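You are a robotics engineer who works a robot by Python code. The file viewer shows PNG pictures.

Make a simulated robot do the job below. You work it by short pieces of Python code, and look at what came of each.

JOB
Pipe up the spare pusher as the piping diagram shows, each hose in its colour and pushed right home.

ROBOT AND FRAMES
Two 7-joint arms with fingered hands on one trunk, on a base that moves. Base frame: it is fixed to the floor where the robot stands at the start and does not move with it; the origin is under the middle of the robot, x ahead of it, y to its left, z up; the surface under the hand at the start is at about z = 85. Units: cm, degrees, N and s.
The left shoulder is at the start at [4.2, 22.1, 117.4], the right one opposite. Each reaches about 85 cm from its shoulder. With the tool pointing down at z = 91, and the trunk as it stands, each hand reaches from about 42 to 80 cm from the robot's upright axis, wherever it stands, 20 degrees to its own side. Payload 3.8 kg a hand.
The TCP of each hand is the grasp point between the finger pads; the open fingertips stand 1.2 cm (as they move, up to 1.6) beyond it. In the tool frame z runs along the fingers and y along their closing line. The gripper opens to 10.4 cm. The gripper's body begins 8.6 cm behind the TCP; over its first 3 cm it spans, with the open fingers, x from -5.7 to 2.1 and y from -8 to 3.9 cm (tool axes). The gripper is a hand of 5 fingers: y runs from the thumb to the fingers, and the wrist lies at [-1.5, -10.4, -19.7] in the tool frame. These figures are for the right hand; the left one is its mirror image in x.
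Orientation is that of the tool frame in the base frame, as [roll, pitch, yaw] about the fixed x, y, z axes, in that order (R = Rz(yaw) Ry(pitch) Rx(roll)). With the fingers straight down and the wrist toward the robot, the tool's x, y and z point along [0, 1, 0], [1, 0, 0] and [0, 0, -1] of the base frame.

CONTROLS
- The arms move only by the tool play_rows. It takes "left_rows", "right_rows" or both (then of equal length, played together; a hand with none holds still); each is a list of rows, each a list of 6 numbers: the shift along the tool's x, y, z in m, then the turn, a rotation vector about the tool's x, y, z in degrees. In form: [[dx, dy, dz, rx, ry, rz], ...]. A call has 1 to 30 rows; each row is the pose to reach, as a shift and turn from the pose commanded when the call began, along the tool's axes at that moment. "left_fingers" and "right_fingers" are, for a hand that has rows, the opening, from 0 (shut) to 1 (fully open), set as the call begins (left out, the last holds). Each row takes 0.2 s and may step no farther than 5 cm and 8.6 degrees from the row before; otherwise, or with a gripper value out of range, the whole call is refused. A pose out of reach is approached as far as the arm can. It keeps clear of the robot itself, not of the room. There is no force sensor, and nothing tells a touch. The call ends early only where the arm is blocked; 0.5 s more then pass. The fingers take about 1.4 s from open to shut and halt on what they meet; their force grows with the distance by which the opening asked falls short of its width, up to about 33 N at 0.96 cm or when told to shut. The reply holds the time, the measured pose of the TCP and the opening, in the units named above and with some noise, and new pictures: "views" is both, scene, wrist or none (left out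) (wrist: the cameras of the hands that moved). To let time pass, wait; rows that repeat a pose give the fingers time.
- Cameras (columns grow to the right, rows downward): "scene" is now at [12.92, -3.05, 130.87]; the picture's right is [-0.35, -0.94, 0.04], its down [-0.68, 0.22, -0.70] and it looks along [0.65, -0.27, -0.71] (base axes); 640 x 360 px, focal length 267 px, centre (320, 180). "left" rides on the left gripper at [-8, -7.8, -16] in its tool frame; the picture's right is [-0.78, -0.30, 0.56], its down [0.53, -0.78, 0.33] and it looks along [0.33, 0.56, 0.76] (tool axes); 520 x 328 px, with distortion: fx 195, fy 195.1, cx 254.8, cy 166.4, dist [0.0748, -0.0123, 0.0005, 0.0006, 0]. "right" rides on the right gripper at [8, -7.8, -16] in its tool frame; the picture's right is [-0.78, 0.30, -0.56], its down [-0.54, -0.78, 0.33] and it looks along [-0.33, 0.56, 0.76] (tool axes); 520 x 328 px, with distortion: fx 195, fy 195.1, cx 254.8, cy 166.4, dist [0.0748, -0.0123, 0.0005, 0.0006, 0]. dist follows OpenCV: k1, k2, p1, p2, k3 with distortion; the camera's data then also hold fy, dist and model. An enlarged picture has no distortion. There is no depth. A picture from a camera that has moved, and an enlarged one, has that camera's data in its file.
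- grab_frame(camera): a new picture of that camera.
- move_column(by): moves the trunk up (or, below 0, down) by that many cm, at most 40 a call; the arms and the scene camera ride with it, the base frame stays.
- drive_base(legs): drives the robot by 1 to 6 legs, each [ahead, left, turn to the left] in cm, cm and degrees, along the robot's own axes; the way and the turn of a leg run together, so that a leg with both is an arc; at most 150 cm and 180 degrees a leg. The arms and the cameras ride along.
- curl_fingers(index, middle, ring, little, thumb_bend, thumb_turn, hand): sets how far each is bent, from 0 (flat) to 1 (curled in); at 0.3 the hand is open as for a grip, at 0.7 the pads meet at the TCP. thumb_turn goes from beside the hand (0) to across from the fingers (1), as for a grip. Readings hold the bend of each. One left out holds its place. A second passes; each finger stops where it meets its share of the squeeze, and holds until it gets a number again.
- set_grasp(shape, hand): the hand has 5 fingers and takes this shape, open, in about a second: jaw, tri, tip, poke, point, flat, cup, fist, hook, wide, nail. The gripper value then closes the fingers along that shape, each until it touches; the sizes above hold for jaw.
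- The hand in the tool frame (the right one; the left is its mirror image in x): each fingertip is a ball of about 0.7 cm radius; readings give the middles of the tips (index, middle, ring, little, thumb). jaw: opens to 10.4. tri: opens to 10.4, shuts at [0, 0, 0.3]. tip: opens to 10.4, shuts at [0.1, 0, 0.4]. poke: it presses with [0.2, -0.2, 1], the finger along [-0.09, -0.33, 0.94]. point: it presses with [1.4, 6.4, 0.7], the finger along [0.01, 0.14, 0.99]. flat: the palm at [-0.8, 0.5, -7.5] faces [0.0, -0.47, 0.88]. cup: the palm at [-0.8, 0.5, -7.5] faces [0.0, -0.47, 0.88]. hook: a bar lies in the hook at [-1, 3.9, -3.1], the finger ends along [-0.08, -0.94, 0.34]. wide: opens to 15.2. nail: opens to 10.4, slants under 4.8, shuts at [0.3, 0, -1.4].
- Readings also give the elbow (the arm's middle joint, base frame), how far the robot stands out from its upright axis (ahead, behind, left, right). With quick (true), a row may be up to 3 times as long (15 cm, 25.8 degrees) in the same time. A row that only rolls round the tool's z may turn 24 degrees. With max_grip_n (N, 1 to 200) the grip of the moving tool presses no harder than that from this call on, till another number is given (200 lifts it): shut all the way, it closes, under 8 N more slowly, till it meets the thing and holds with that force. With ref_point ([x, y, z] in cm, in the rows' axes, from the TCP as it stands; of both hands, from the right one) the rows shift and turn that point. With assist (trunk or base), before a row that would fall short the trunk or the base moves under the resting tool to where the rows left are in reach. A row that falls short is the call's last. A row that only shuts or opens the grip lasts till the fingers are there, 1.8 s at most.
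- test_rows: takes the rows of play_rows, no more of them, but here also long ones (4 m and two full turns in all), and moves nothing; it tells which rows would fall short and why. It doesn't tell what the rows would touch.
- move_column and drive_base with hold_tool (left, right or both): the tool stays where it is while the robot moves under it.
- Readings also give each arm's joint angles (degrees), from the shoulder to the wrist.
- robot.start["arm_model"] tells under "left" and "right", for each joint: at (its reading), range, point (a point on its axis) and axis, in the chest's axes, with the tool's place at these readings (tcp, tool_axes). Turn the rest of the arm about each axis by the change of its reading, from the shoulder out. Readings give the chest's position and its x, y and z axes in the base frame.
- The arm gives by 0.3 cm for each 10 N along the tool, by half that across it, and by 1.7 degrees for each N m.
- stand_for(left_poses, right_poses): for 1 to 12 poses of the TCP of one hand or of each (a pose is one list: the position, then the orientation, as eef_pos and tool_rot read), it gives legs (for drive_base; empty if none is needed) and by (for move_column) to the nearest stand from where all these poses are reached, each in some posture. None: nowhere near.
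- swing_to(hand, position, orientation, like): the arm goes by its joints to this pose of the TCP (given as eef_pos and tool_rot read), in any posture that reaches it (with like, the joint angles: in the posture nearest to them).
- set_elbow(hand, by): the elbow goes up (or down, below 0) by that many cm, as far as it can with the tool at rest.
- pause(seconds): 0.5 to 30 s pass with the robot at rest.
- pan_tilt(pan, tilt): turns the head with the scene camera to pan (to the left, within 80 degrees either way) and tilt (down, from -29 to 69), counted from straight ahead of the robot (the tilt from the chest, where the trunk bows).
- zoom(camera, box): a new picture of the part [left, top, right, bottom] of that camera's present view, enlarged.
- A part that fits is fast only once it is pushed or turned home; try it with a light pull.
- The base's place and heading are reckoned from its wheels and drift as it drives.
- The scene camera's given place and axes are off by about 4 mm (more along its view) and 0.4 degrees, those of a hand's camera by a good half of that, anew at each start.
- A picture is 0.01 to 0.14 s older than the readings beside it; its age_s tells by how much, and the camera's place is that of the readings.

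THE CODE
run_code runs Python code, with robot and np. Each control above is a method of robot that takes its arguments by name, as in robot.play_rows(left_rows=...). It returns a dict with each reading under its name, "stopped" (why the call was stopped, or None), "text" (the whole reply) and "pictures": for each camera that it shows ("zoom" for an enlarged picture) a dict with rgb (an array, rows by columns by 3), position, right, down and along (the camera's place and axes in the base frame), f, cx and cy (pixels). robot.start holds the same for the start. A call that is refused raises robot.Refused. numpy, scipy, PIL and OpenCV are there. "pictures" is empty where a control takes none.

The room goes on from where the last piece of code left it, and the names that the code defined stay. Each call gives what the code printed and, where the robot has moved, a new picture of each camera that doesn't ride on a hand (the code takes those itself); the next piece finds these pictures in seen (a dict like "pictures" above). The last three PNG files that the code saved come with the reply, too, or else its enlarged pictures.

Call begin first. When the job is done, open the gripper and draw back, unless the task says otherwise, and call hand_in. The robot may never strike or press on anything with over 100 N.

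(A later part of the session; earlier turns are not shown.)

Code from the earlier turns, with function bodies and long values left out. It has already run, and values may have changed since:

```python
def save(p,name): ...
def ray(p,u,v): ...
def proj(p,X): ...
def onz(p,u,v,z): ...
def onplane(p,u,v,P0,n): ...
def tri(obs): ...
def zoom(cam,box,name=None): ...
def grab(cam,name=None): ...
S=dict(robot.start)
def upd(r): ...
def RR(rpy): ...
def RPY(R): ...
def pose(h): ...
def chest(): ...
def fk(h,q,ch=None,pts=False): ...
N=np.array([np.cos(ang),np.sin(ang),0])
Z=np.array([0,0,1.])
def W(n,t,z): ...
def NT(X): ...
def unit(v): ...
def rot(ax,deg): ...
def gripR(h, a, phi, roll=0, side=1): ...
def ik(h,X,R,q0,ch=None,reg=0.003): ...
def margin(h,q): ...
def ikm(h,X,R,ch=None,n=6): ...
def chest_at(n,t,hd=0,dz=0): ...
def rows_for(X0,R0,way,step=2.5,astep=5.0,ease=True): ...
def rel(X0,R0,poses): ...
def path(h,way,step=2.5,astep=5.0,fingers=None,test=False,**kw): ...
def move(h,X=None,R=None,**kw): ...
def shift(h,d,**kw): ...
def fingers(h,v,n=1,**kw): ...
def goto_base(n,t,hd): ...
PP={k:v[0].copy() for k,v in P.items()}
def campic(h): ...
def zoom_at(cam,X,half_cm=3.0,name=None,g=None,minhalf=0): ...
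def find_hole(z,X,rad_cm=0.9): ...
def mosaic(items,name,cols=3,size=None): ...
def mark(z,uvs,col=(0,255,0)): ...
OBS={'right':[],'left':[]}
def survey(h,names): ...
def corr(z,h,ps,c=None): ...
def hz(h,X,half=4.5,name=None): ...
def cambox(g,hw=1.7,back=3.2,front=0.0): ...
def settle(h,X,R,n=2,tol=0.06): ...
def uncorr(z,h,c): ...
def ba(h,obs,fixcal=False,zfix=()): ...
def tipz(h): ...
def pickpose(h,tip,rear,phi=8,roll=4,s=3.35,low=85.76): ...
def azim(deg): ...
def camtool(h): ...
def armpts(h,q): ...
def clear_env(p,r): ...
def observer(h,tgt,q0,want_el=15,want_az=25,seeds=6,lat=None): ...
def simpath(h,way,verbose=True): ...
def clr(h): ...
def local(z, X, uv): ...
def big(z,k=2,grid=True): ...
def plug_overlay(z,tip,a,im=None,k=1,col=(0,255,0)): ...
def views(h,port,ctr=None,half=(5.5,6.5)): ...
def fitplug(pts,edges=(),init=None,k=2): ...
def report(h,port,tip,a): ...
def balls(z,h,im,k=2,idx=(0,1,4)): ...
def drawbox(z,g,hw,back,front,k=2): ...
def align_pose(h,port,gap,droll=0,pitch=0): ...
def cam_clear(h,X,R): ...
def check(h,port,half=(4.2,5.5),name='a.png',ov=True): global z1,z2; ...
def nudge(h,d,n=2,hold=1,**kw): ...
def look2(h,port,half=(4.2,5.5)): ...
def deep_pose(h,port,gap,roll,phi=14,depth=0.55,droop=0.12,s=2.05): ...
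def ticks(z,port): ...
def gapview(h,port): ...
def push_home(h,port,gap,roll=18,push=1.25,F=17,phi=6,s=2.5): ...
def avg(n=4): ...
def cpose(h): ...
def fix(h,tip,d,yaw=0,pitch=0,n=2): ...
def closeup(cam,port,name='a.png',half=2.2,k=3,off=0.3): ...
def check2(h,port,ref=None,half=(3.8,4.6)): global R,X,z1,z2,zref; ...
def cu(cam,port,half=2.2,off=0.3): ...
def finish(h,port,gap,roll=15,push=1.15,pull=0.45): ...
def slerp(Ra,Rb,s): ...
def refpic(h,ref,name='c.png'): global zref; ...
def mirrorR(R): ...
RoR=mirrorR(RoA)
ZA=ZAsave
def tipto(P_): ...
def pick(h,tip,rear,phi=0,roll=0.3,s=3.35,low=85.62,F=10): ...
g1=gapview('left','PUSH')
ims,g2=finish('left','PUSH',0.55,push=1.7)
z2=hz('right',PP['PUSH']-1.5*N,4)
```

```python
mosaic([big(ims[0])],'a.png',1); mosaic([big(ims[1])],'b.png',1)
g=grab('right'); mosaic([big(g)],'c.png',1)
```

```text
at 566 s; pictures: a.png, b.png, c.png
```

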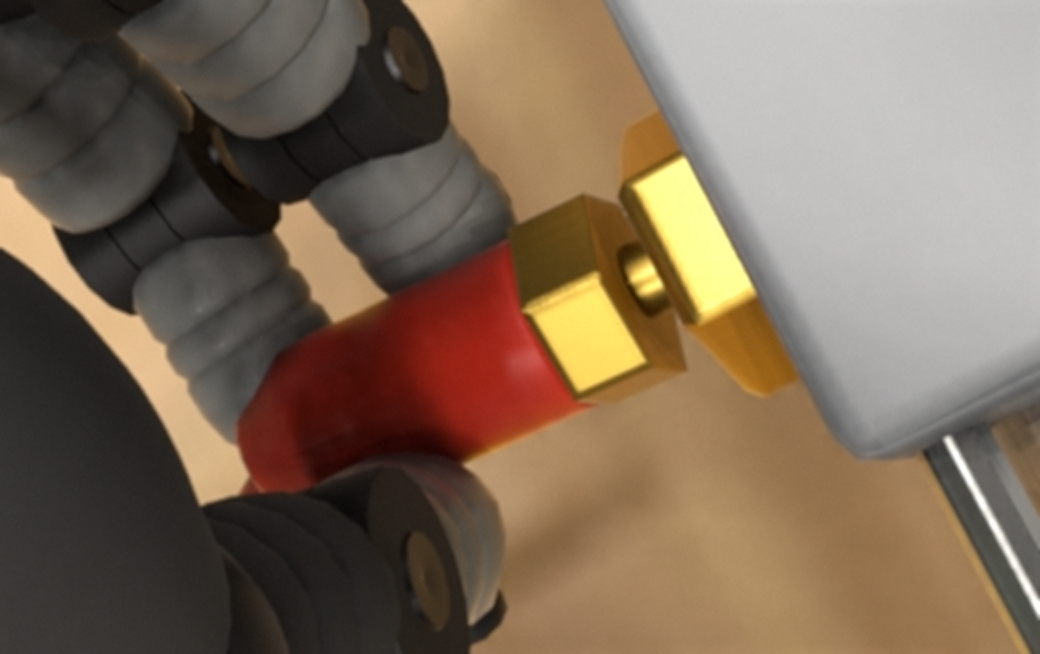

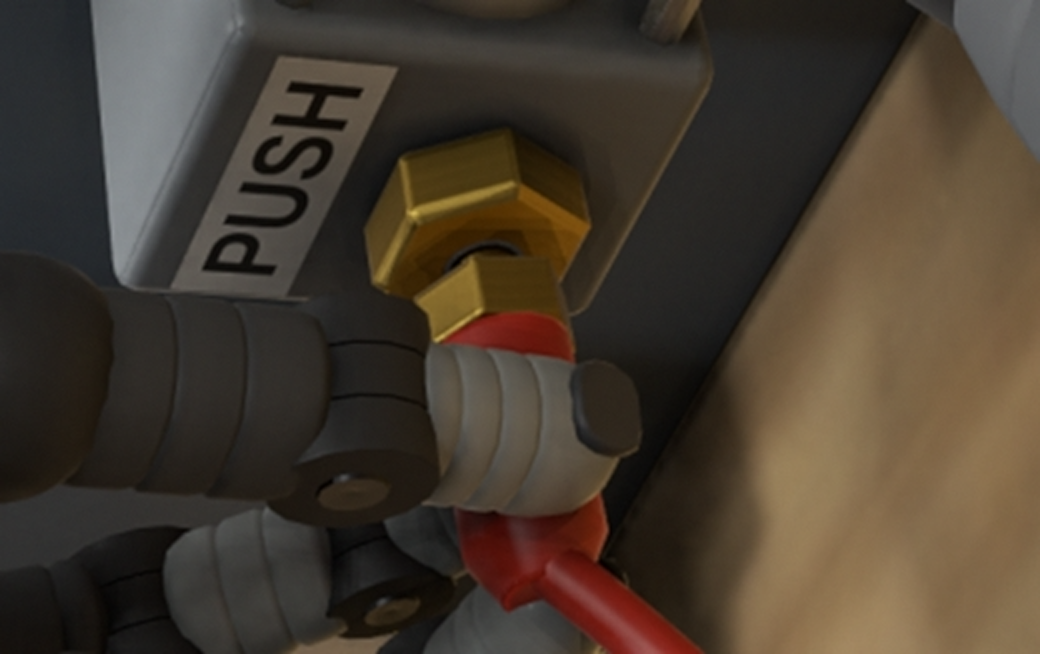

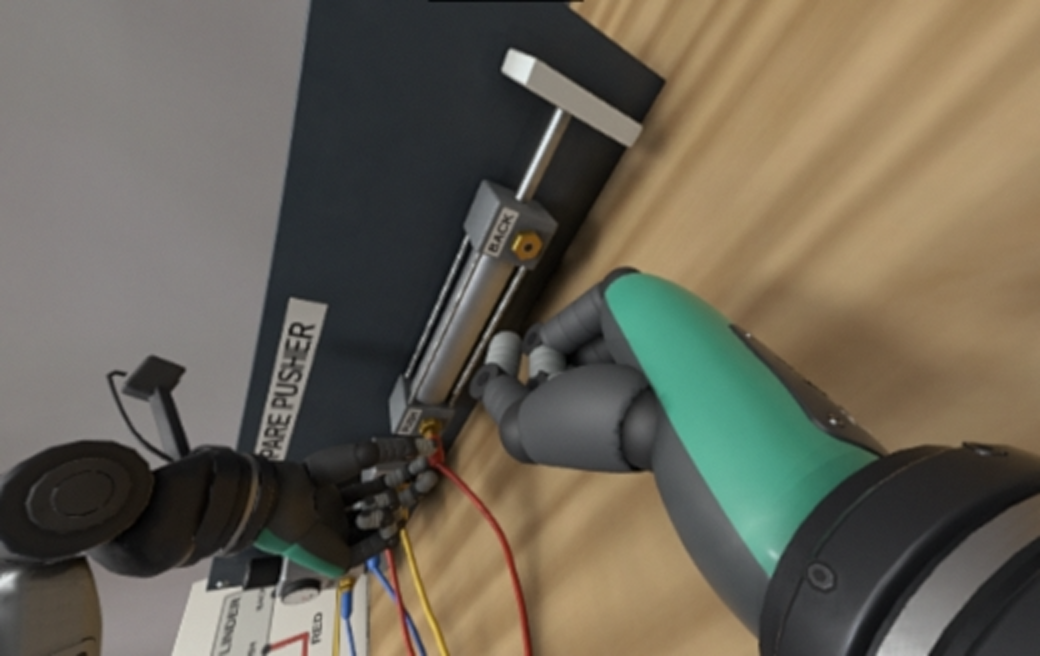

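```python
Xd,Rd=deep_pose('left','PUSH',0.5,15,phi=6,depth=-0.28,droop=0.0,s=2.5)
move('left',Xd,Rd,step=0.5,astep=3)
from scipy.spatial.transform import Rotation as Rot
def lg(h,Xd,Rd):
    X,R=pose(h); e=Rot.from_matrix(R@Rd.T).as_rotvec(degrees=True)
    print('  d',NT(X-Xd),'rot(n,t,z)',NT(e),'q',np.round(S[h+'_joint angles'],1),'w',S[h+'_gripper_width'],S[h+'_fingertips'][0],S[h+'_fingertips'][1],S[h+'_fingertips'][4])
lg('left',Xd,Rd)
for i in range(2):
    nudge('left',0.4*N,2,hold=1); lg('left',Xd,Rd)
z2=hz('right',W(72,-20,108),12); mosaic([big(z2)],'a.png',1)
z2=hz('right',PP['PUSH']-1.5*N,4); mosaic([big(z2)],'b.png',1)
nudge('left',-0.8*N,3,hold=1); lg('left',Xd,Rd); print(clr('left'))
```

```text
left at [ 64.13 -16.65  92.55] err 0.26 cm 0.2 deg q [  52.   33.  -30.   64.   21. -104.  112.] w 2.29
  d [ 0.13 -0.18 -0.14] rot(n,t,z) [-0.12  0.09  0.03] q [  51.6   32.6  -29.7   63.9   21.2 -104.3  111.6] w 2.29 [-0.8, 1.89, 0.47] [0.9, 1.87, 0.43] [0.01, -1.99, 0.27]
nudged [0.4 0.  0. ] moved [0.26 0.15 0.07] w 2.29 [-0.8, 1.89, 0.47] [0.9, 1.87, 0.43] [0.01, -1.99, 0.27]
  d [ 0.39 -0.04 -0.07] rot(n,t,z) [-0.22 -0.01 -0.08] q [  52.1   32.4  -29.7   62.9   21.  -103.8  111.3] w 2.29 [-0.8, 1.89, 0.47] [0.9, 1.87, 0.43] [0.01, -1.99, 0.27]
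nudged [0.4 0.  0. ] moved [0.53 0.07 0.  ] w 2.29 [-0.8, 1.89, 0.47] [0.9, 1.87, 0.43] [0.01, -1.99, 0.27]
  d [ 0.92  0.03 -0.07] rot(n,t,z) [-0.02  0.09  0.04] q [  53.1   31.8  -30.    61.1   20.6 -103.1  110.8] w 2.29 [-0.8, 1.89, 0.47] [0.9, 1.87, 0.43] [0.01, -1.99, 0.27]
nudged [-0.8 -0.  -0. ] moved [-0.95 -0.04  0.04] w 2.29 [-0.8, 1.89, 0.47] [0.9, 1.87, 0.43] [0.01, -1.99, 0.27]
  d [-0.03 -0.01 -0.03] rot(n,t,z) [-0.02  0.09  0.04] q [  51.    33.   -29.3   64.8   21.1 -104.4  111.7] w 2.29 [-0.8, 1.89, 0.47] [0.9, 1.87, 0.43] [0.01, -1.99, 0.27]
[-1.1 -0.6  0.5 -0.5  2.1 22.1 16.2  9.1 17.4 28.4]
at 569 s; pictures: scene, a.png, b.png
```

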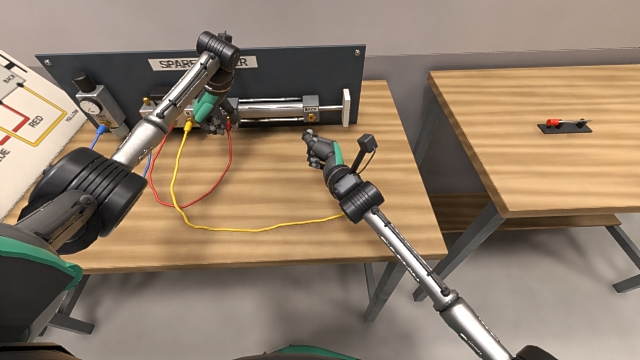

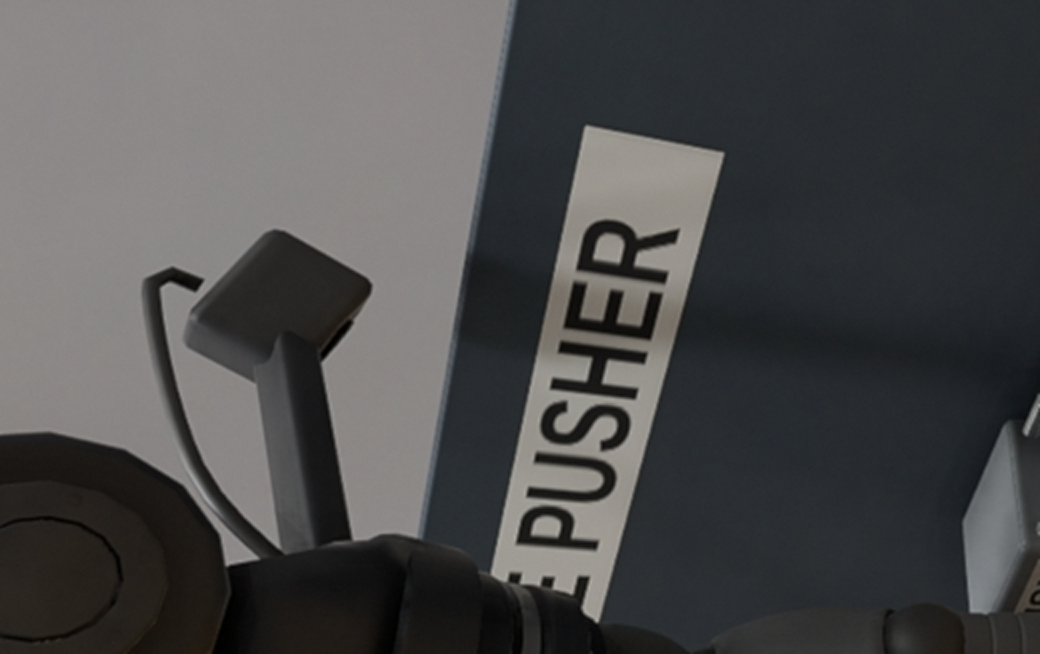

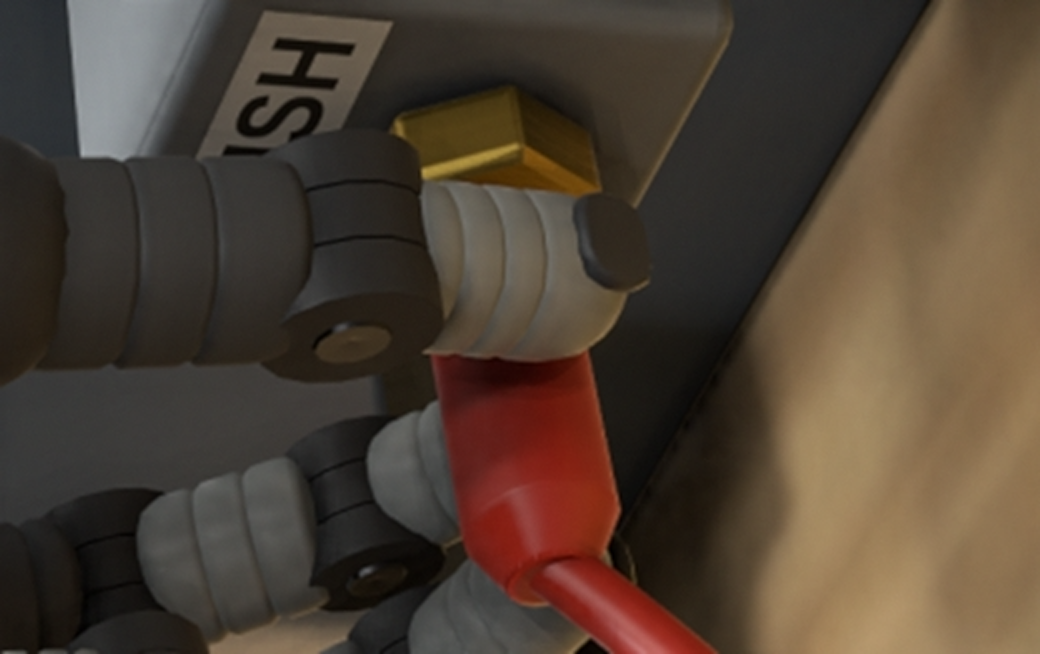

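```python
nudge('left',0.15*N+0.1*Z,1,hold=1); lg('left',Xd,Rd)
fingers('left',0,max_grip_n=6,n=2); lg('left',Xd,Rd)
a=look2('left','PUSH')
fingers('left',0,max_grip_n=17,n=2); lg('left',Xd,Rd)
for i in range(3):
    nudge('left',0.4*N,2,hold=0); lg('left',Xd,Rd)
b=look2('left','PUSH')
mosaic([a[0],a[1],b[0],b[1]],'a.png',2)
```

```text
nudged [ 0.15 -0.    0.1 ] moved [ 0.26 -0.    0.11] w 2.29 [-0.8, 1.89, 0.47] [0.9, 1.87, 0.43] [0.01, -1.99, 0.27]
  d [ 0.23 -0.01  0.08] rot(n,t,z) [-0.03  0.19  0.04] q [  51.5   32.7  -29.4   64.2   21.  -104.4  111.5] w 2.29 [-0.8, 1.89, 0.47] [0.9, 1.87, 0.43] [0.01, -1.99, 0.27]
w 0.84 [[-0.92, 1.11, 0.53], [0.88, 1.23, 0.36], [2.53, -0.66, -6.11], [3.58, -0.74, -6.67], [0.01, -1.35, 0.25]]
  d [ 0.17 -0.08  0.14] rot(n,t,z) [-0.02  0.09  0.14] q [  51.4   32.8  -29.3   64.2   21.  -104.4  111.5] w 0.84 [-0.92, 1.11, 0.53] [0.88, 1.23, 0.36] [0.01, -1.35, 0.25]
w 0.73 [[-0.92, 1.11, 0.53], [0.99, 1.05, 0.35], [2.58, -0.51, -6.52], [3.68, -0.61, -6.89], [-0.09, -1.36, 0.29]]
  d [ 0.13 -0.08  0.16] rot(n,t,z) [-0.03  0.19  0.14] q [  51.4   32.8  -29.3   64.2   21.  -104.5  111.5] w 0.73 [-0.92, 1.11, 0.53] [0.99, 1.05, 0.35] [-0.09, -1.36, 0.29]
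nudged [0.4 0.  0. ] moved [ 0.07  0.03 -0.04] w 0.71 [-0.92, 1.11, 0.53] [0.99, 1.05, 0.35] [0.04, -1.28, 0.34]
  d [ 0.21 -0.05  0.12] rot(n,t,z) [-0.13  0.29  0.13] q [  52.1   32.3  -29.5   62.9   20.8 -104.2  111.2] w 0.71 [-0.92, 1.11, 0.53] [0.99, 1.05, 0.35] [0.04, -1.28, 0.34]
nudged [0.4 0.  0. ] moved [ 0.2   0.05 -0.02] w 0.72 [-0.92, 1.11, 0.53] [0.99, 1.05, 0.35] [0.09, -1.29, 0.29]
  d [ 0.41 -0.    0.1 ] rot(n,t,z) [0.06 0.6  0.15] q [  53.    31.8  -29.8   61.3   20.5 -103.9  110.8] w 0.72 [-0.92, 1.11, 0.53] [0.99, 1.05, 0.35] [0.09, -1.29, 0.29]
nudged [0.4 0.  0. ] moved [ 0.49 -0.05  0.08] w 0.71 [-0.71, 1.14, 0.51] [1.01, 1.09, 0.45] [0.23, -1.33, 0.34]
  d [ 0.91 -0.05  0.18] rot(n,t,z) [0.06 0.5  0.15] q [  54.1   31.1  -30.1   59.3   20.1 -103.2  110.3] w 0.71 [-0.71, 1.14, 0.51] [1.01, 1.09, 0.45] [0.23, -1.33, 0.34]
at 574 s; pictures: scene, a.png
```

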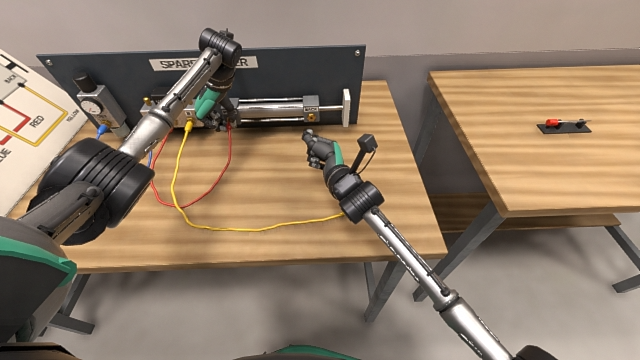

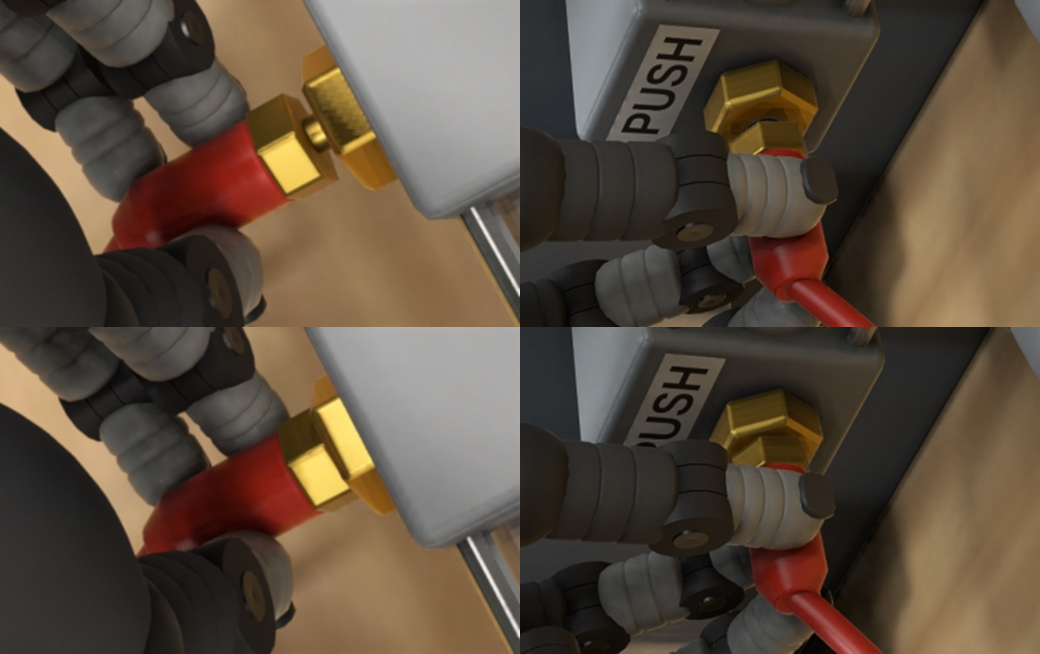

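```python
nudge('left',0.35*N,2,hold=0); lg('left',Xd,Rd)
nudge('left',-1.35*N,4,hold=0); lg('left',Xd,Rd)
b=look2('left','PUSH')
nudge('left',0.35*N,1,hold=0); lg('left',Xd,Rd)
fingers('left',0.22,n=1)
move('left',PP['PUSH']+W(-3.75,0.1,1.1),gripR('left',N,14,-15),step=0.6,astep=3)
g2=gapview('left','PUSH')
mosaic([big(g2)],'a.png',1)
z2=hz('right',PP['PUSH']-1.5*N,4); mosaic([big(z2)],'b.png',1)
```

```text
nudged [ 0.35 -0.    0.  ] moved [ 0.16  0.07 -0.03] w 0.71 [-0.71, 1.14, 0.51] [1.01, 1.09, 0.45] [0.4, -1.27, 0.24]
  d [1.06 0.02 0.15] rot(n,t,z) [0.06 0.7  0.15] q [  54.7   30.7  -30.2   58.1   20.  -102.8  109.9] w 0.71 [-0.71, 1.14, 0.51] [1.01, 1.09, 0.45] [0.4, -1.27, 0.24]
nudged [-1.35  0.   -0.  ] moved [-0.63 -0.16 -0.05] w 0.72 [-0.77, 1.08, 0.49] [1.0, 0.88, 0.33] [-0.18, -1.33, 0.28]
  d [ 0.43 -0.13  0.1 ] rot(n,t,z) [-0.22 -0.01 -0.08] q [  52.7   33.1  -31.2   63.2   22.4 -103.9  112. ] w 0.72 [-0.77, 1.08, 0.49] [1.0, 0.88, 0.33] [-0.18, -1.33, 0.28]
nudged [ 0.35 -0.    0.  ] moved [-0.04  0.11 -0.17] w 0.68 [-0.92, 1.06, 0.5] [0.95, 1.09, 0.44] [-0.18, -1.33, 0.28]
  d [ 0.39 -0.02 -0.07] rot(n,t,z) [-0.03  0.19  0.14] q [  53.2   32.7  -31.3   62.    22.2 -103.7  111.8] w 0.68 [-0.92, 1.06, 0.5] [0.95, 1.09, 0.44] [-0.18, -1.33, 0.28]
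w 2.21 [[-0.84, 1.96, 0.42], [0.98, 1.83, 0.34], [2.5, -0.66, -5.75], [3.73, -0.88, -6.4], [-0.02, -2.02, 0.33]]
left at [ 63.14 -16.5   93.63] err 0.17 cm 0.1 deg q [  45.   37.  -28.   78.   21. -104.  120.] w 2.2
at 580 s; pictures: scene, a.png, b.png
```

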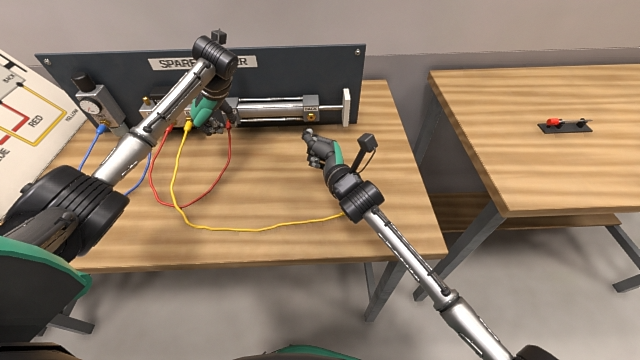

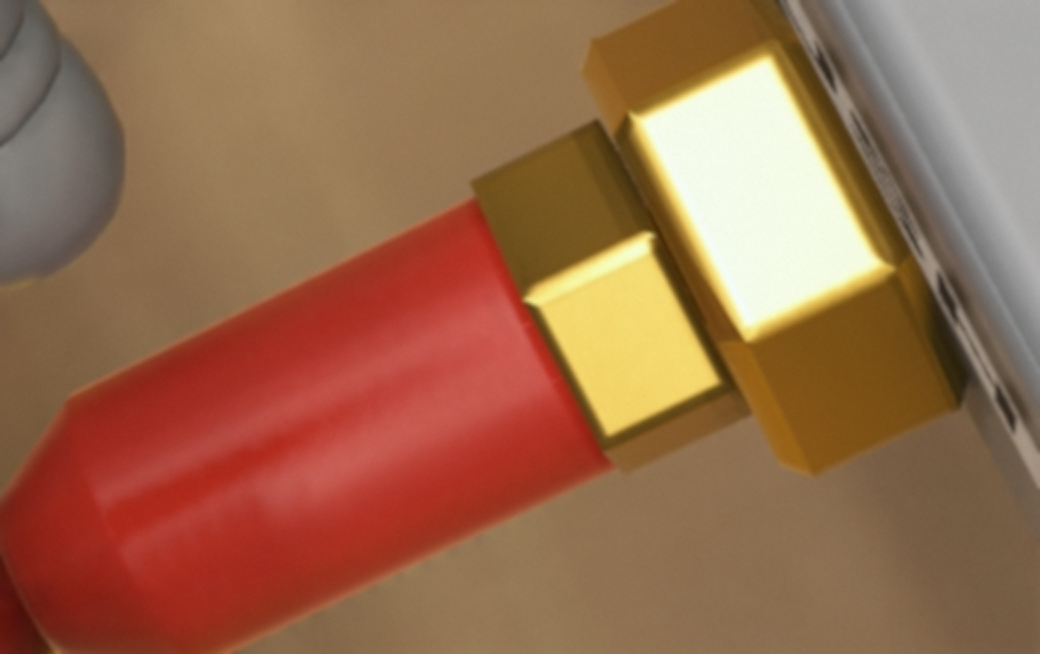

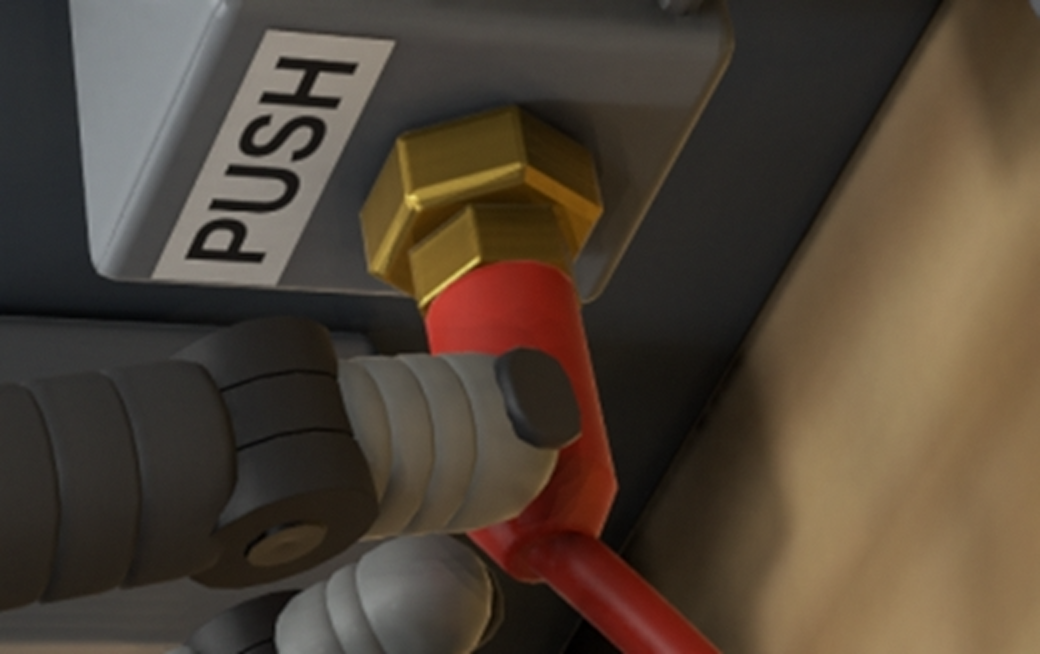

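```python
X,R=pose('left')
move('left',X+W(-1.5,0,4),R,step=1.5)
move('left',W(52,-14,104),gripR('left',N,10,-12),step=3,astep=5)
print(RPY(RoR),NT(pose('right')[0]))
move('right',W(44,-45.7,104),RoR,step=3,astep=5)
move('right',W(40,-62.7,108),RoR,step=3,astep=5)
print({k:S[k] for k in S if 'stand' in k or 'base' in k or 'out' in k or 'elbow' in k})
```

```text
left at [ 61.57 -16.49  97.78] err 0.17 cm 0.0 deg q [  45.   40.  -26.   85.   23. -111.  120.] w 2.2
left at [ 52.12 -13.83 103.93] err 0.22 cm 0.2 deg q [  56.   67.  -47.  109.   55. -115.  138.] w 2.2
[-82.6 -67.2 -52.6] [ 53.09 -35.38  97.39]
right at [ 44.02 -45.51 103.87] err 0.23 cm 0.3 deg q [ 17.  31. -46. 118.   5. -27. 138.] w 9.59
right at [ 39.96 -62.94 107.94] err 0.25 cm 0.4 deg q [ 16.  70. -35. 125.  28.  -7. 144.] w 9.59
{'left_elbow': [24.37, -3.51, 118.32], 'right_elbow': [-32.39, -82.79, 114.01], 'stands out': [50.0, 33.9, 55.6, 56.7], "left joints allow a turn about the tool's z of": [100.0, -40.0], "right joints allow a turn about the tool's z of": [10.0, -360.0], 'right hand out of reach, approached as far as the arm can': 'row 1', 'left hand out of reach, approached as far as the arm can': 'row 1'}
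at 586 s; pictures: scene
```

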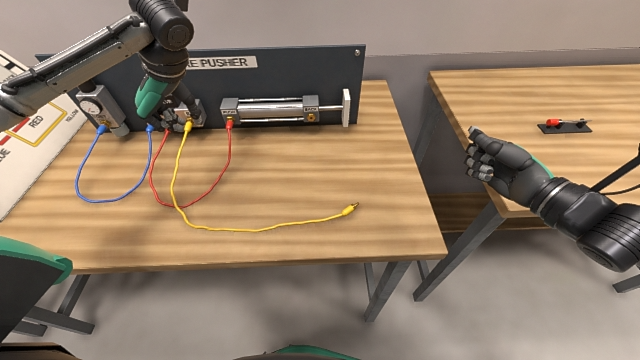

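```python
a=robot.pan_tilt(pan=-75,tilt=45)['pictures']['scene']
b=robot.pan_tilt(pan=-35,tilt=68)['pictures']['scene']
upd(robot.pan_tilt(pan=14,tilt=48))
mosaic([a,b],'a.png',1)
print(onz(seen['scene'],350,209,ZA) if False else '')
print(NT(onz(b,320,180,0)))
```

```text
[ 30.84 -84.28   0.  ]
at 591 s; pictures: scene, a.png
```

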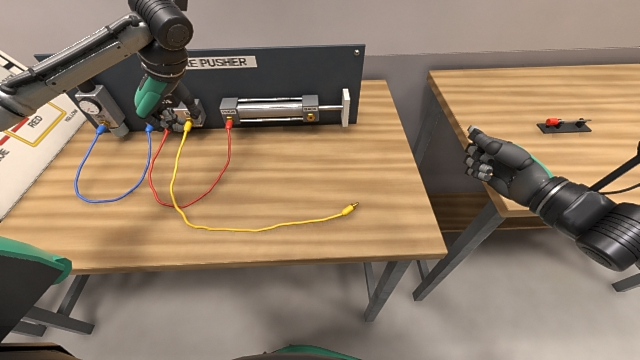

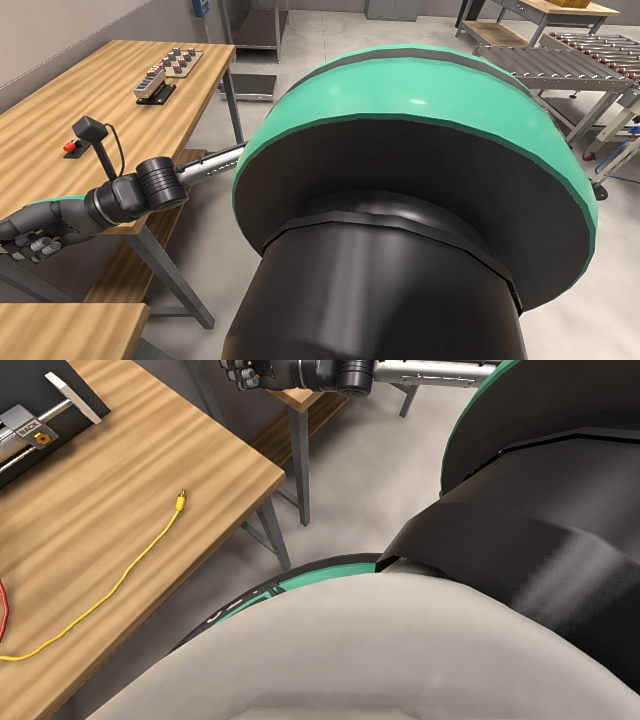

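```python
print(NT(onz(b,288,208,0)),NT(onz(b,305,163,0)))
goto_base(-2.6,-58,-16)
print(NT(pose('left')[0]),NT(pose('right')[0]))
sc=grab('scene'); print(NT(PP['BACK']),proj(sc,PP['BACK']))
simpath('left',[(W(55,-39,100),gripR('left',N,25,-12))])
```

```text
[ 33.91 -61.71   0.  ] [ 43.5  -86.75   0.  ]
base [ -2.48 -58.67   0.  ] -15.9
[ 51.97 -33.32 103.9 ] [ 39.99 -82.32 108.  ]
[ 67.04 -38.73  92.48] [237.83 118.7 ]
[ 53.48 -36.16 101.95] [  54.   63.  -50.  110.   48. -112.  145.] e 0.0 env 9.9(0) other 34.0
[ 55. -39. 100.] [  53.   59.  -53.  110.   40. -109.  152.] e 0.0 env 8.6(0) other 30.0
at 594 s; pictures: scene
```

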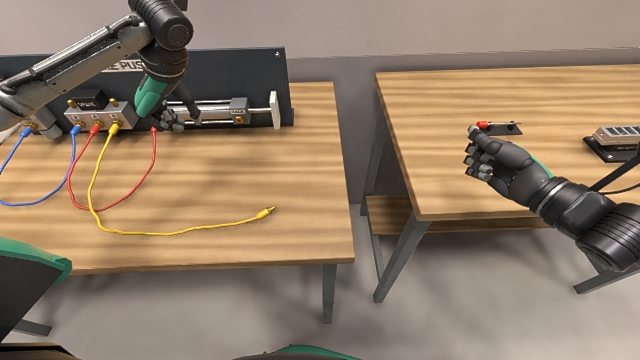

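```python
ways=[(W(52,-38,95),gripR('left',N,35,-10)),(W(54,-30,94.5),gripR('left',azim(-25),35,-10)),(W(53,-45,95),gripR('left',azim(-5),35,-18))]
simpath('left',ways)
```

```text
[ 51.98 -34.88 100.93] [  51.   68.  -50.  115.   48. -109.  148.] e 0.0 env 11.4(0) other 34.3
[ 51.99 -36.44  97.97] [  47.   66.  -53.  118.   39. -105.  157.] e 0.0 env 9.3(0) other 30.8
[ 52. -38.  95.] [  43.   64.  -58.  119.   27. -103.  167.] e 0.0 env 6.0(0) other 27.8
[ 52.67 -35.33  94.83] [ 41.  73. -58. 121.  28. -90. 161.] e 0.0 env 5.8(0) other 32.2
[ 53.33 -32.67  94.67] [ 39.  82. -58. 121.  30. -76. 154.] e 0.0 env 5.6(0) other 36.9
[ 54.  -30.   94.5] [ 38.  89. -59. 119.  32. -62. 147.] e 0.0 env 5.5(0) other 41.6
[ 53.67 -35.    94.67] [ 41.  79. -58. 121.  31. -76. 154.] e 0.0 env 5.6(0) other 35.8
[ 53.33 -40.    94.83] [ 44.  68. -58. 120.  30. -88. 160.] e 0.0 env 5.8(0) other 30.1
[ 53. -45.  95.] [ 47.  57. -59. 117.  29. -99. 167.] e 0.0 env 5.9(0) other 24.5
at 594 s; pictures: none, as the robot has not moved
```

```python
ways=[(W(52,-38,95),gripR('left',N,33,-10)),(W(55,-33,94.5),gripR('left',azim(-18),30,-10)),(W(53,-46,95),gripR('left',azim(-8),32,-18))]
OBS['left']=[]; outs=[]
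for X,R in ways:
    move('left',X,R,step=3,astep=5)
    g,o=survey('left',['BACK','PUSH']); outs+=o
mosaic(outs,'a.png',2)
print([(o['k'],o['uv']) for o in OBS['left']])
```

```text
left at [ 52.05 -37.96  95.17] err 0.18 cm 0.2 deg q [  43.   63.  -56.  119.   28. -103.  164.] w 2.2
left at [ 55.31 -32.99  94.39] err 0.33 cm 0.5 deg q [ 40.  77. -54. 116.  34. -78. 145.] w 2.2
left at [ 52.75 -46.15  94.99] err 0.29 cm 0.5 deg q [  45.   55.  -56.  116.   30. -100.  161.] w 2.2
[('BACK', array([275.73, 156.83])), ('PUSH', array([282.34, 187.5 ])), ('BACK', array([273.03, 153.31])), ('BACK', array([273.06, 159.15]))]
at 598 s; pictures: scene, a.png
```

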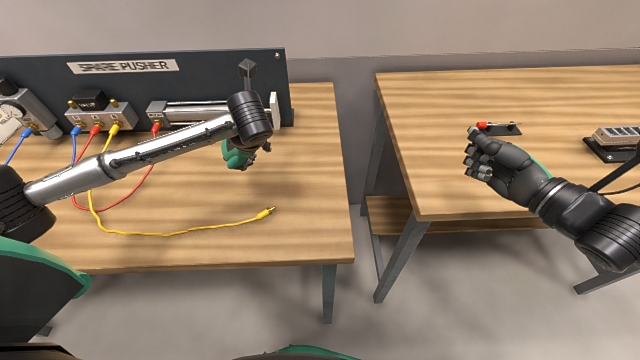

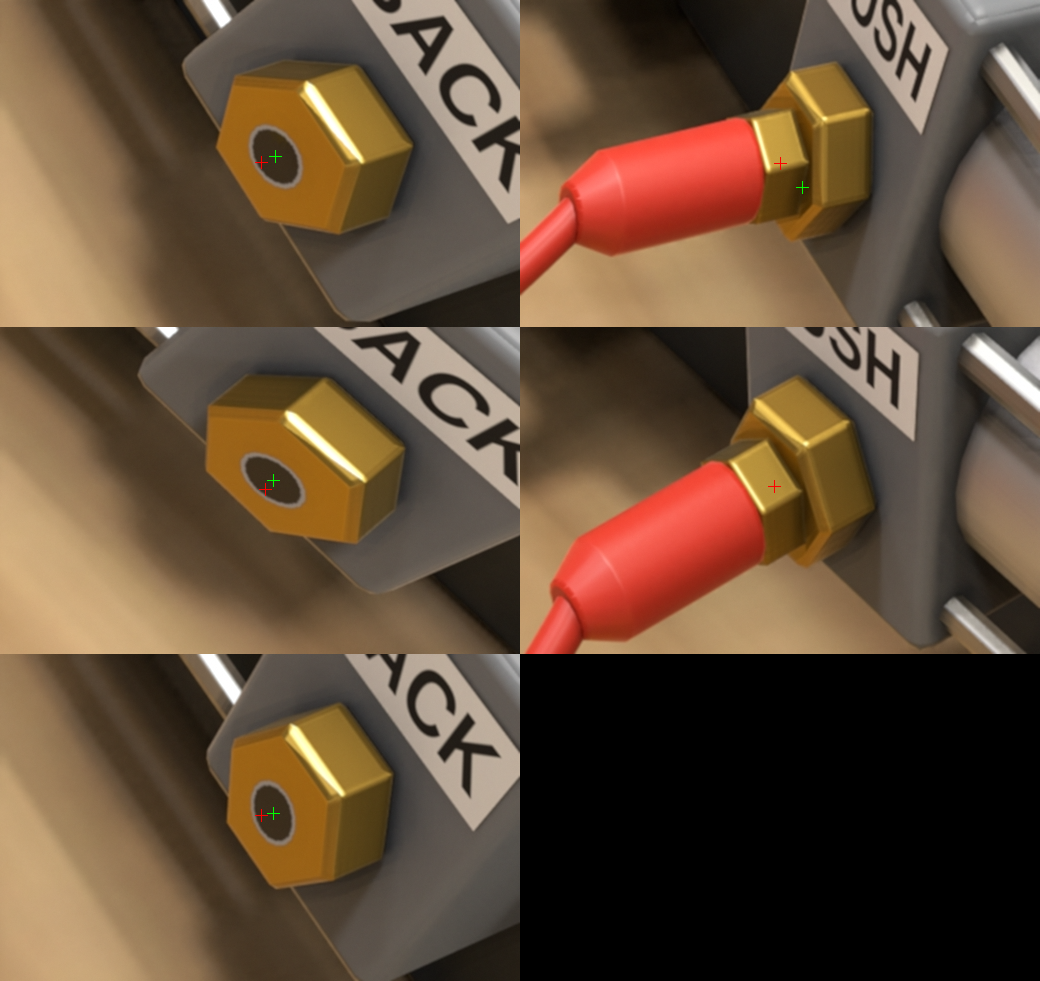

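```python
obs=[o for o in OBS['left'] if o['k']=='BACK']
ZA0=ZA; ZA=92.47
c,P=ba('left',obs,fixcal=True,zfix=['BACK']); ZA=ZA0
print(ZA,NT(P['BACK']),NT(P['BACK']-PP['BACK']))
PP['BACK']=P['BACK']
sc=grab('scene')
zs=zoom('scene',[240,195,300,229]); mosaic([zs],'b.png',1)
tip=onz(sc,275,207,ZA); rear=onz(sc,257,218,ZA); print(NT(tip),NT(rear)); a=NT(tip-rear); print(np.degrees(np.arctan2(a[1],a[0])))
Xg,Rg,ag=pickpose('left',tip,rear,0,0.3,3.35,85.62)
simpath('left',[(Xg+8*Z,Rg),(Xg,Rg)])
```

```text
cal [0. 0. 0. 0. 0. 0.] res [0.01 0.04 0.03]
85.85 [ 67.14 -38.63  92.45] [ 0.11  0.09 -0.03]
[ 42.5  -49.6   85.85] [ 39.7  -45.72  85.85]
-54.08730207936901
tip heights [85.64 85.62 85.76]
[ 50.72 -46.27  94.83] [  46.   56.  -58.  119.   31. -101.  153.] e 0.0 env 6.2(0) other 24.2
[ 48.68 -46.4   94.67] [  47.   58.  -60.  122.   31. -103.  145.] e 0.0 env 6.2(0) other 24.0
[ 46.65 -46.52  94.51] [  48.   58.  -63.  125.   32. -104.  138.] e 0.0 env 6.3(0) other 23.7
[ 44.61 -46.64  94.35] [  49.   59.  -65.  127.   31. -106.  130.] e 0.0 env 6.4(0) other 22.9
[ 42.57 -46.76  94.19] [  51.   59.  -68.  130.   31. -108.  122.] e 0.0 env 6.4(0) other 20.8
[ 40.54 -46.88  94.03] [  52.   59.  -71.  132.   31. -110.  115.] e 0.0 env 6.4(0) other 19.0
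[ 40.54 -46.88  90.03] [  49.   57.  -74.  128.   26. -105.  117.] e 0.0 env 2.4(0) other 18.7
[ 40.54 -46.88  86.03] [  46.   56.  -77.  124.   21. -101.  118.] e 0.0 env -1.6(0) other 19.1
at 598 s; pictures: b.png
```

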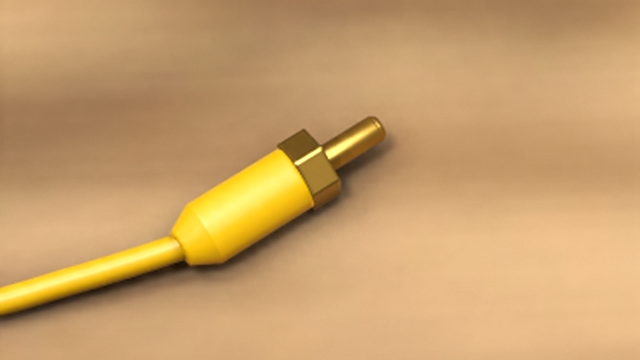

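```python
tip=onz(zs,378,127,ZA); rear=onz(zs,177,247,ZA); print(NT(tip),NT(rear),np.linalg.norm(tip-rear))
Xg,Rg,ag=pickpose('left',tip,rear,0,0.3,3.35,85.62)
move('left',Xg+8*Z,Rg,step=3,astep=5,fingers=0.22)
za=hz('left',(tip+rear)/2,4.5)
mosaic([big(za)],'a.png',1)
print(proj(za,tip)*2,proj(za,rear)*2, NT(S['left_elbow']))
```

```text
[ 42.5  -49.71  85.85] [ 39.62 -45.62  85.85] 5.000807272820203
tip heights [85.64 85.62 85.76]
left at [ 40.37 -46.89  93.98] err 0.22 cm 0.5 deg q [  53.   59.  -72.  133.   30. -109.  115.] w 2.2
[802.95 193.86] [307.1  462.29] [ 26.01 -19.21 114.11]
at 601 s; pictures: scene, a.png
```

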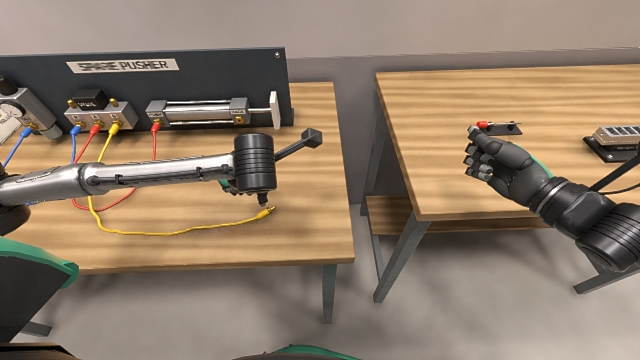

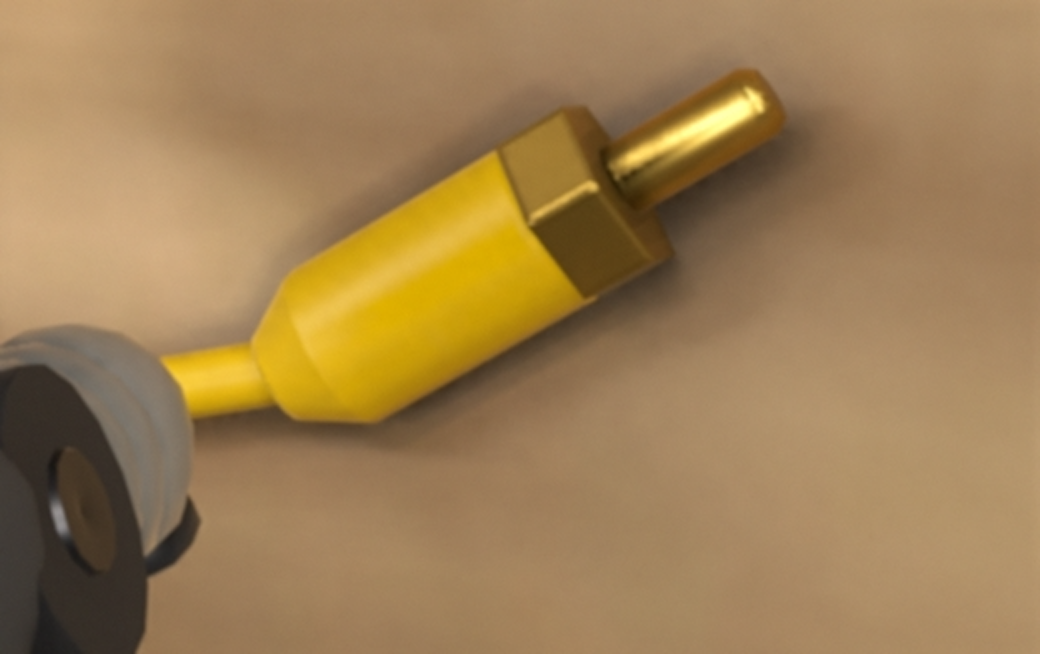

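```python
tip=onz(za,766/2,98/2,ZA); rear=onz(za,271/2,377/2,ZA); a=NT(tip-rear); print(NT(tip),NT(rear),np.linalg.norm(tip-rear),np.degrees(np.arctan2(a[1],a[0])))
ii=pick('left',tip,rear)
mosaic([big(ii[0])],'a.png',1); mosaic([big(ii[1])],'b.png',1)
```

```text
[ 43.27 -49.31  85.85] [ 40.29 -45.14  85.85] 5.1229461931605735 -54.485811787748425
tip heights [85.64 85.62 85.76]
left at [ 41.45 -46.2   88.92] err 0.41 cm 0.1 deg q [  48.   58.  -75.  126.   25. -102.  116.] w 2.2
left at [ 41.35 -46.7   87.14] err 0.16 cm 0.1 deg q [  47.   56.  -76.  124.   23. -101.  117.] w 2.2
settled [ 41.22 -46.68  87.36] [-0.1  -0.11  0.13] 0.1
nudged [ 0.   0.  -1.2] moved [ 0.   -0.08 -1.08] w 2.2 [-0.84, 1.96, 0.42] [0.98, 1.83, 0.34] [-0.02, -2.02, 0.33]
[ 0.11 -0.21  0.25] [85.87 85.95 85.94] elbow [ 25.18 -19.8  111.62]
w 0.72 [[-0.89, 1.0, 0.5], [0.87, 1.19, 0.36], [2.48, -0.67, -5.46], [3.58, -0.83, -6.18], [-0.01, -1.56, 0.39]]
[ 41.46 -46.57  86.35] [ 41.24 -46.78  86.32] [85.83 85.96 85.92]
at 606 s; pictures: scene, a.png, b.png
```

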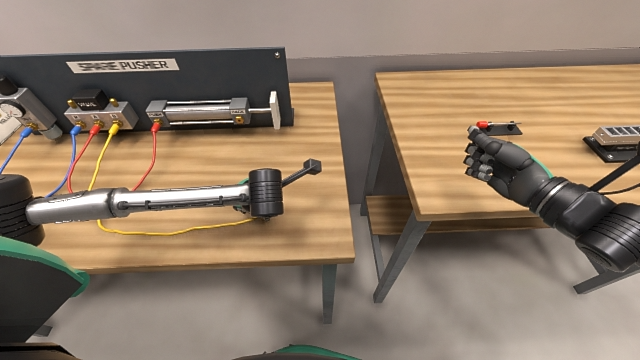

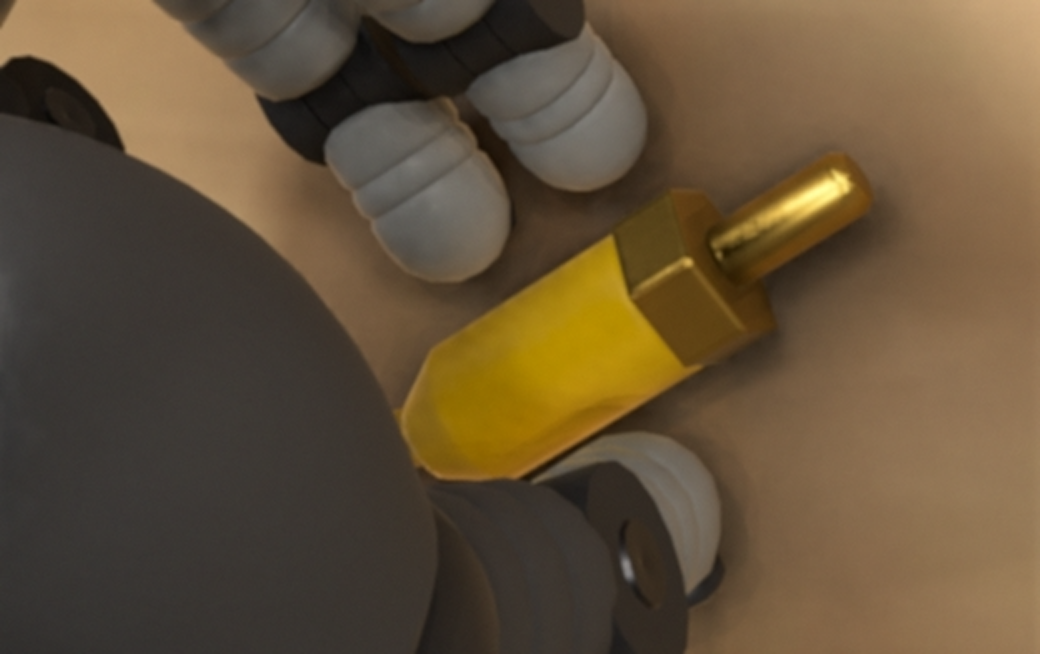

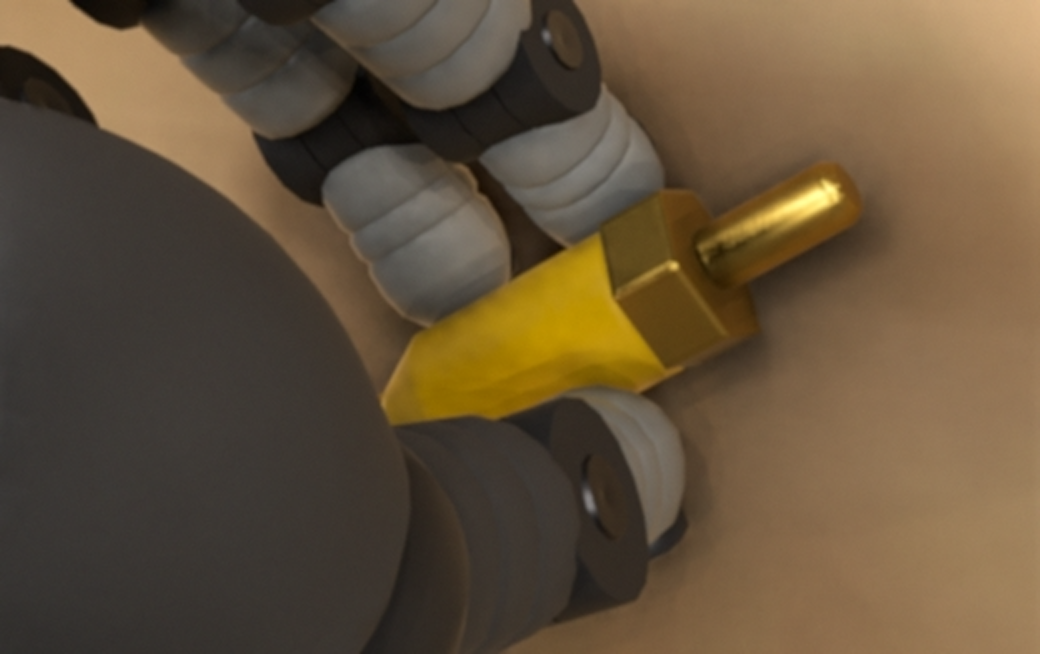

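```python
X,R=pose('left')
move('left',X+3*Z,R,step=0.8)
print(S['left_fingertips'])
i=hz('left',pose('left')[0],5); mosaic([big(i)],'a.png',1)
tB=NT(PP['BACK'])[1]
carry=[(W(48,-44,91),gripR('left',azim(-32),1,-9)),(W(56,-40,92.5),gripR('left',azim(-10),2,-15)),(W(61.2,tB+0.2,92.8),gripR('left',N,2,-17))]
simpath('left',carry)
```

```text
left at [ 41.42 -46.7   89.11] err 0.28 cm 0.1 deg q [  49.   57.  -75.  126.   26. -103.  116.] w 0.82
[[-0.87, 1.15, 0.54], [0.87, 1.19, 0.36], [2.45, -0.58, -6.47], [3.74, -0.58, -6.98], [-0.03, -1.44, 0.34]]
[ 43.61 -45.8   89.74] [  50.   57.  -71.  122.   32. -103.  118.] e 0.0 env 2.1(0) other 20.9
[ 45.81 -44.9   90.37] [  51.   57.  -67.  117.   37. -103.  120.] e 0.0 env 2.7(0) other 23.2
[ 48. -44.  91.] [  52.   56.  -64.  111.   42. -104.  122.] e 0.0 env 3.3(0) other 24.6
[ 52.   -42.    91.75] [  54.   54.  -60.  101.   46. -104.  124.] e 0.0 env 4.0(0) other 27.9
[ 56.  -40.   92.5] [  56.   51.  -57.   89.   49. -104.  125.] e 0.0 env 1.5(3) other 31.9
[ 61.2  -38.43  92.8 ] [  62.   44.  -57.   71.   48. -102.  124.] e 0.0 env -0.7(3) other 36.0
at 608 s; pictures: scene, a.png
```

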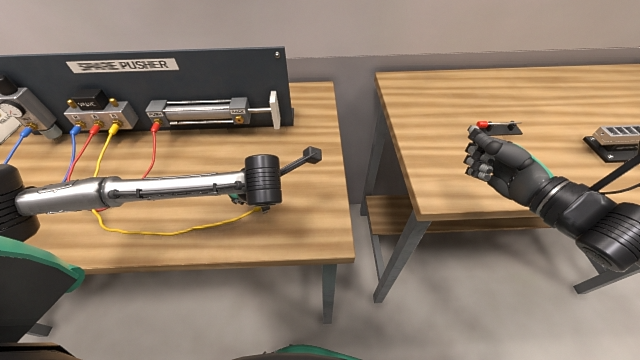

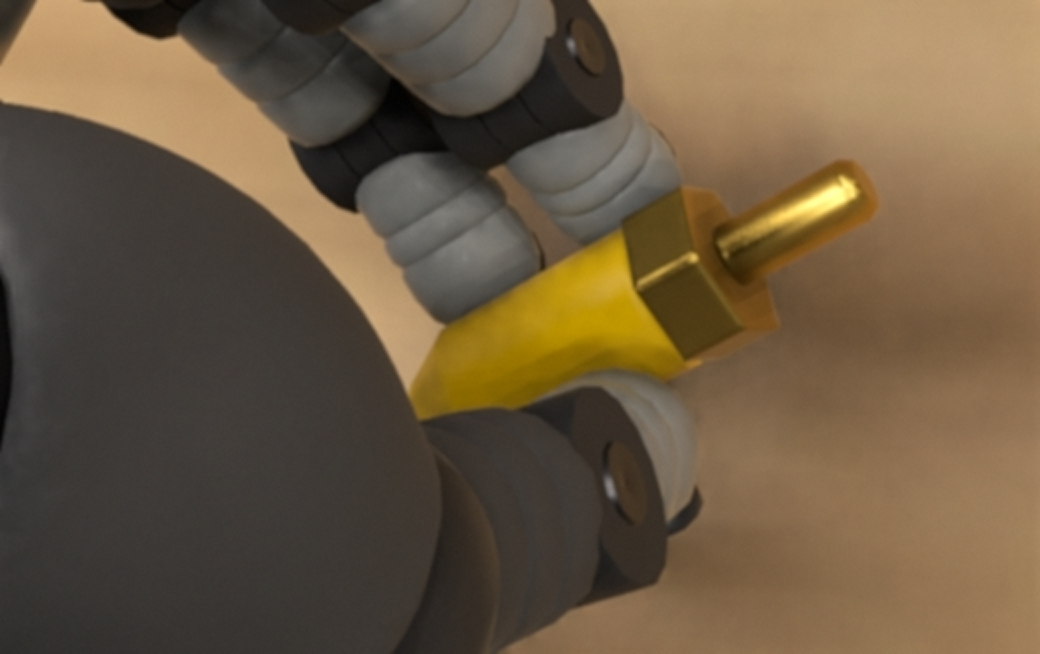

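```python
path('left',carry,step=1.5,astep=3)
print(S['left_fingertips'])
obsway=[(W(44,tB-29,104),RoR),(W(53,tB-18.6,97.3),RoR)]
simpath('right',obsway)
i=hz('left',pose('left')[0]+2*N,6); mosaic([big(i)],'a.png',1)
```

```text
left at [ 61.03 -38.39  92.78] err 0.17 cm 0.2 deg q [  61.   44.  -56.   72.   48. -103.  124.] w 0.84
[[-0.96, 1.02, 0.36], [0.87, 1.19, 0.36], [2.47, -0.37, -6.65], [3.71, -0.59, -7.12], [-0.03, -1.44, 0.34]]
[ 41.31 -77.43 106.57] [ 16.  58. -38. 125.  22. -15. 141.] e 0.0 env 14.4(0) other 31.4
[ 42.65 -72.53 105.29] [ 17.  47. -41. 123.  16. -21. 139.] e 0.0 env 13.2(0) other 27.0
[ 44.   -67.63 104.  ] [ 18.  36. -44. 119.   9. -25. 137.] e 0.0 env 11.9(0) other 22.7
[ 47.   -64.17 101.77] [ 20.  27. -47. 110.   6. -24. 136.] e 0.0 env 9.6(0) other 19.5
[ 50.   -60.7   99.53] [ 23.  18. -49.  99.   2. -22. 135.] e 0.0 env 7.4(0) other 16.5
[ 53.   -57.23  97.3 ] [ 25.   8. -50.  87.  -1. -18. 134.] e 0.0 env 5.2(0) other 12.5
at 613 s; pictures: scene, a.png
```

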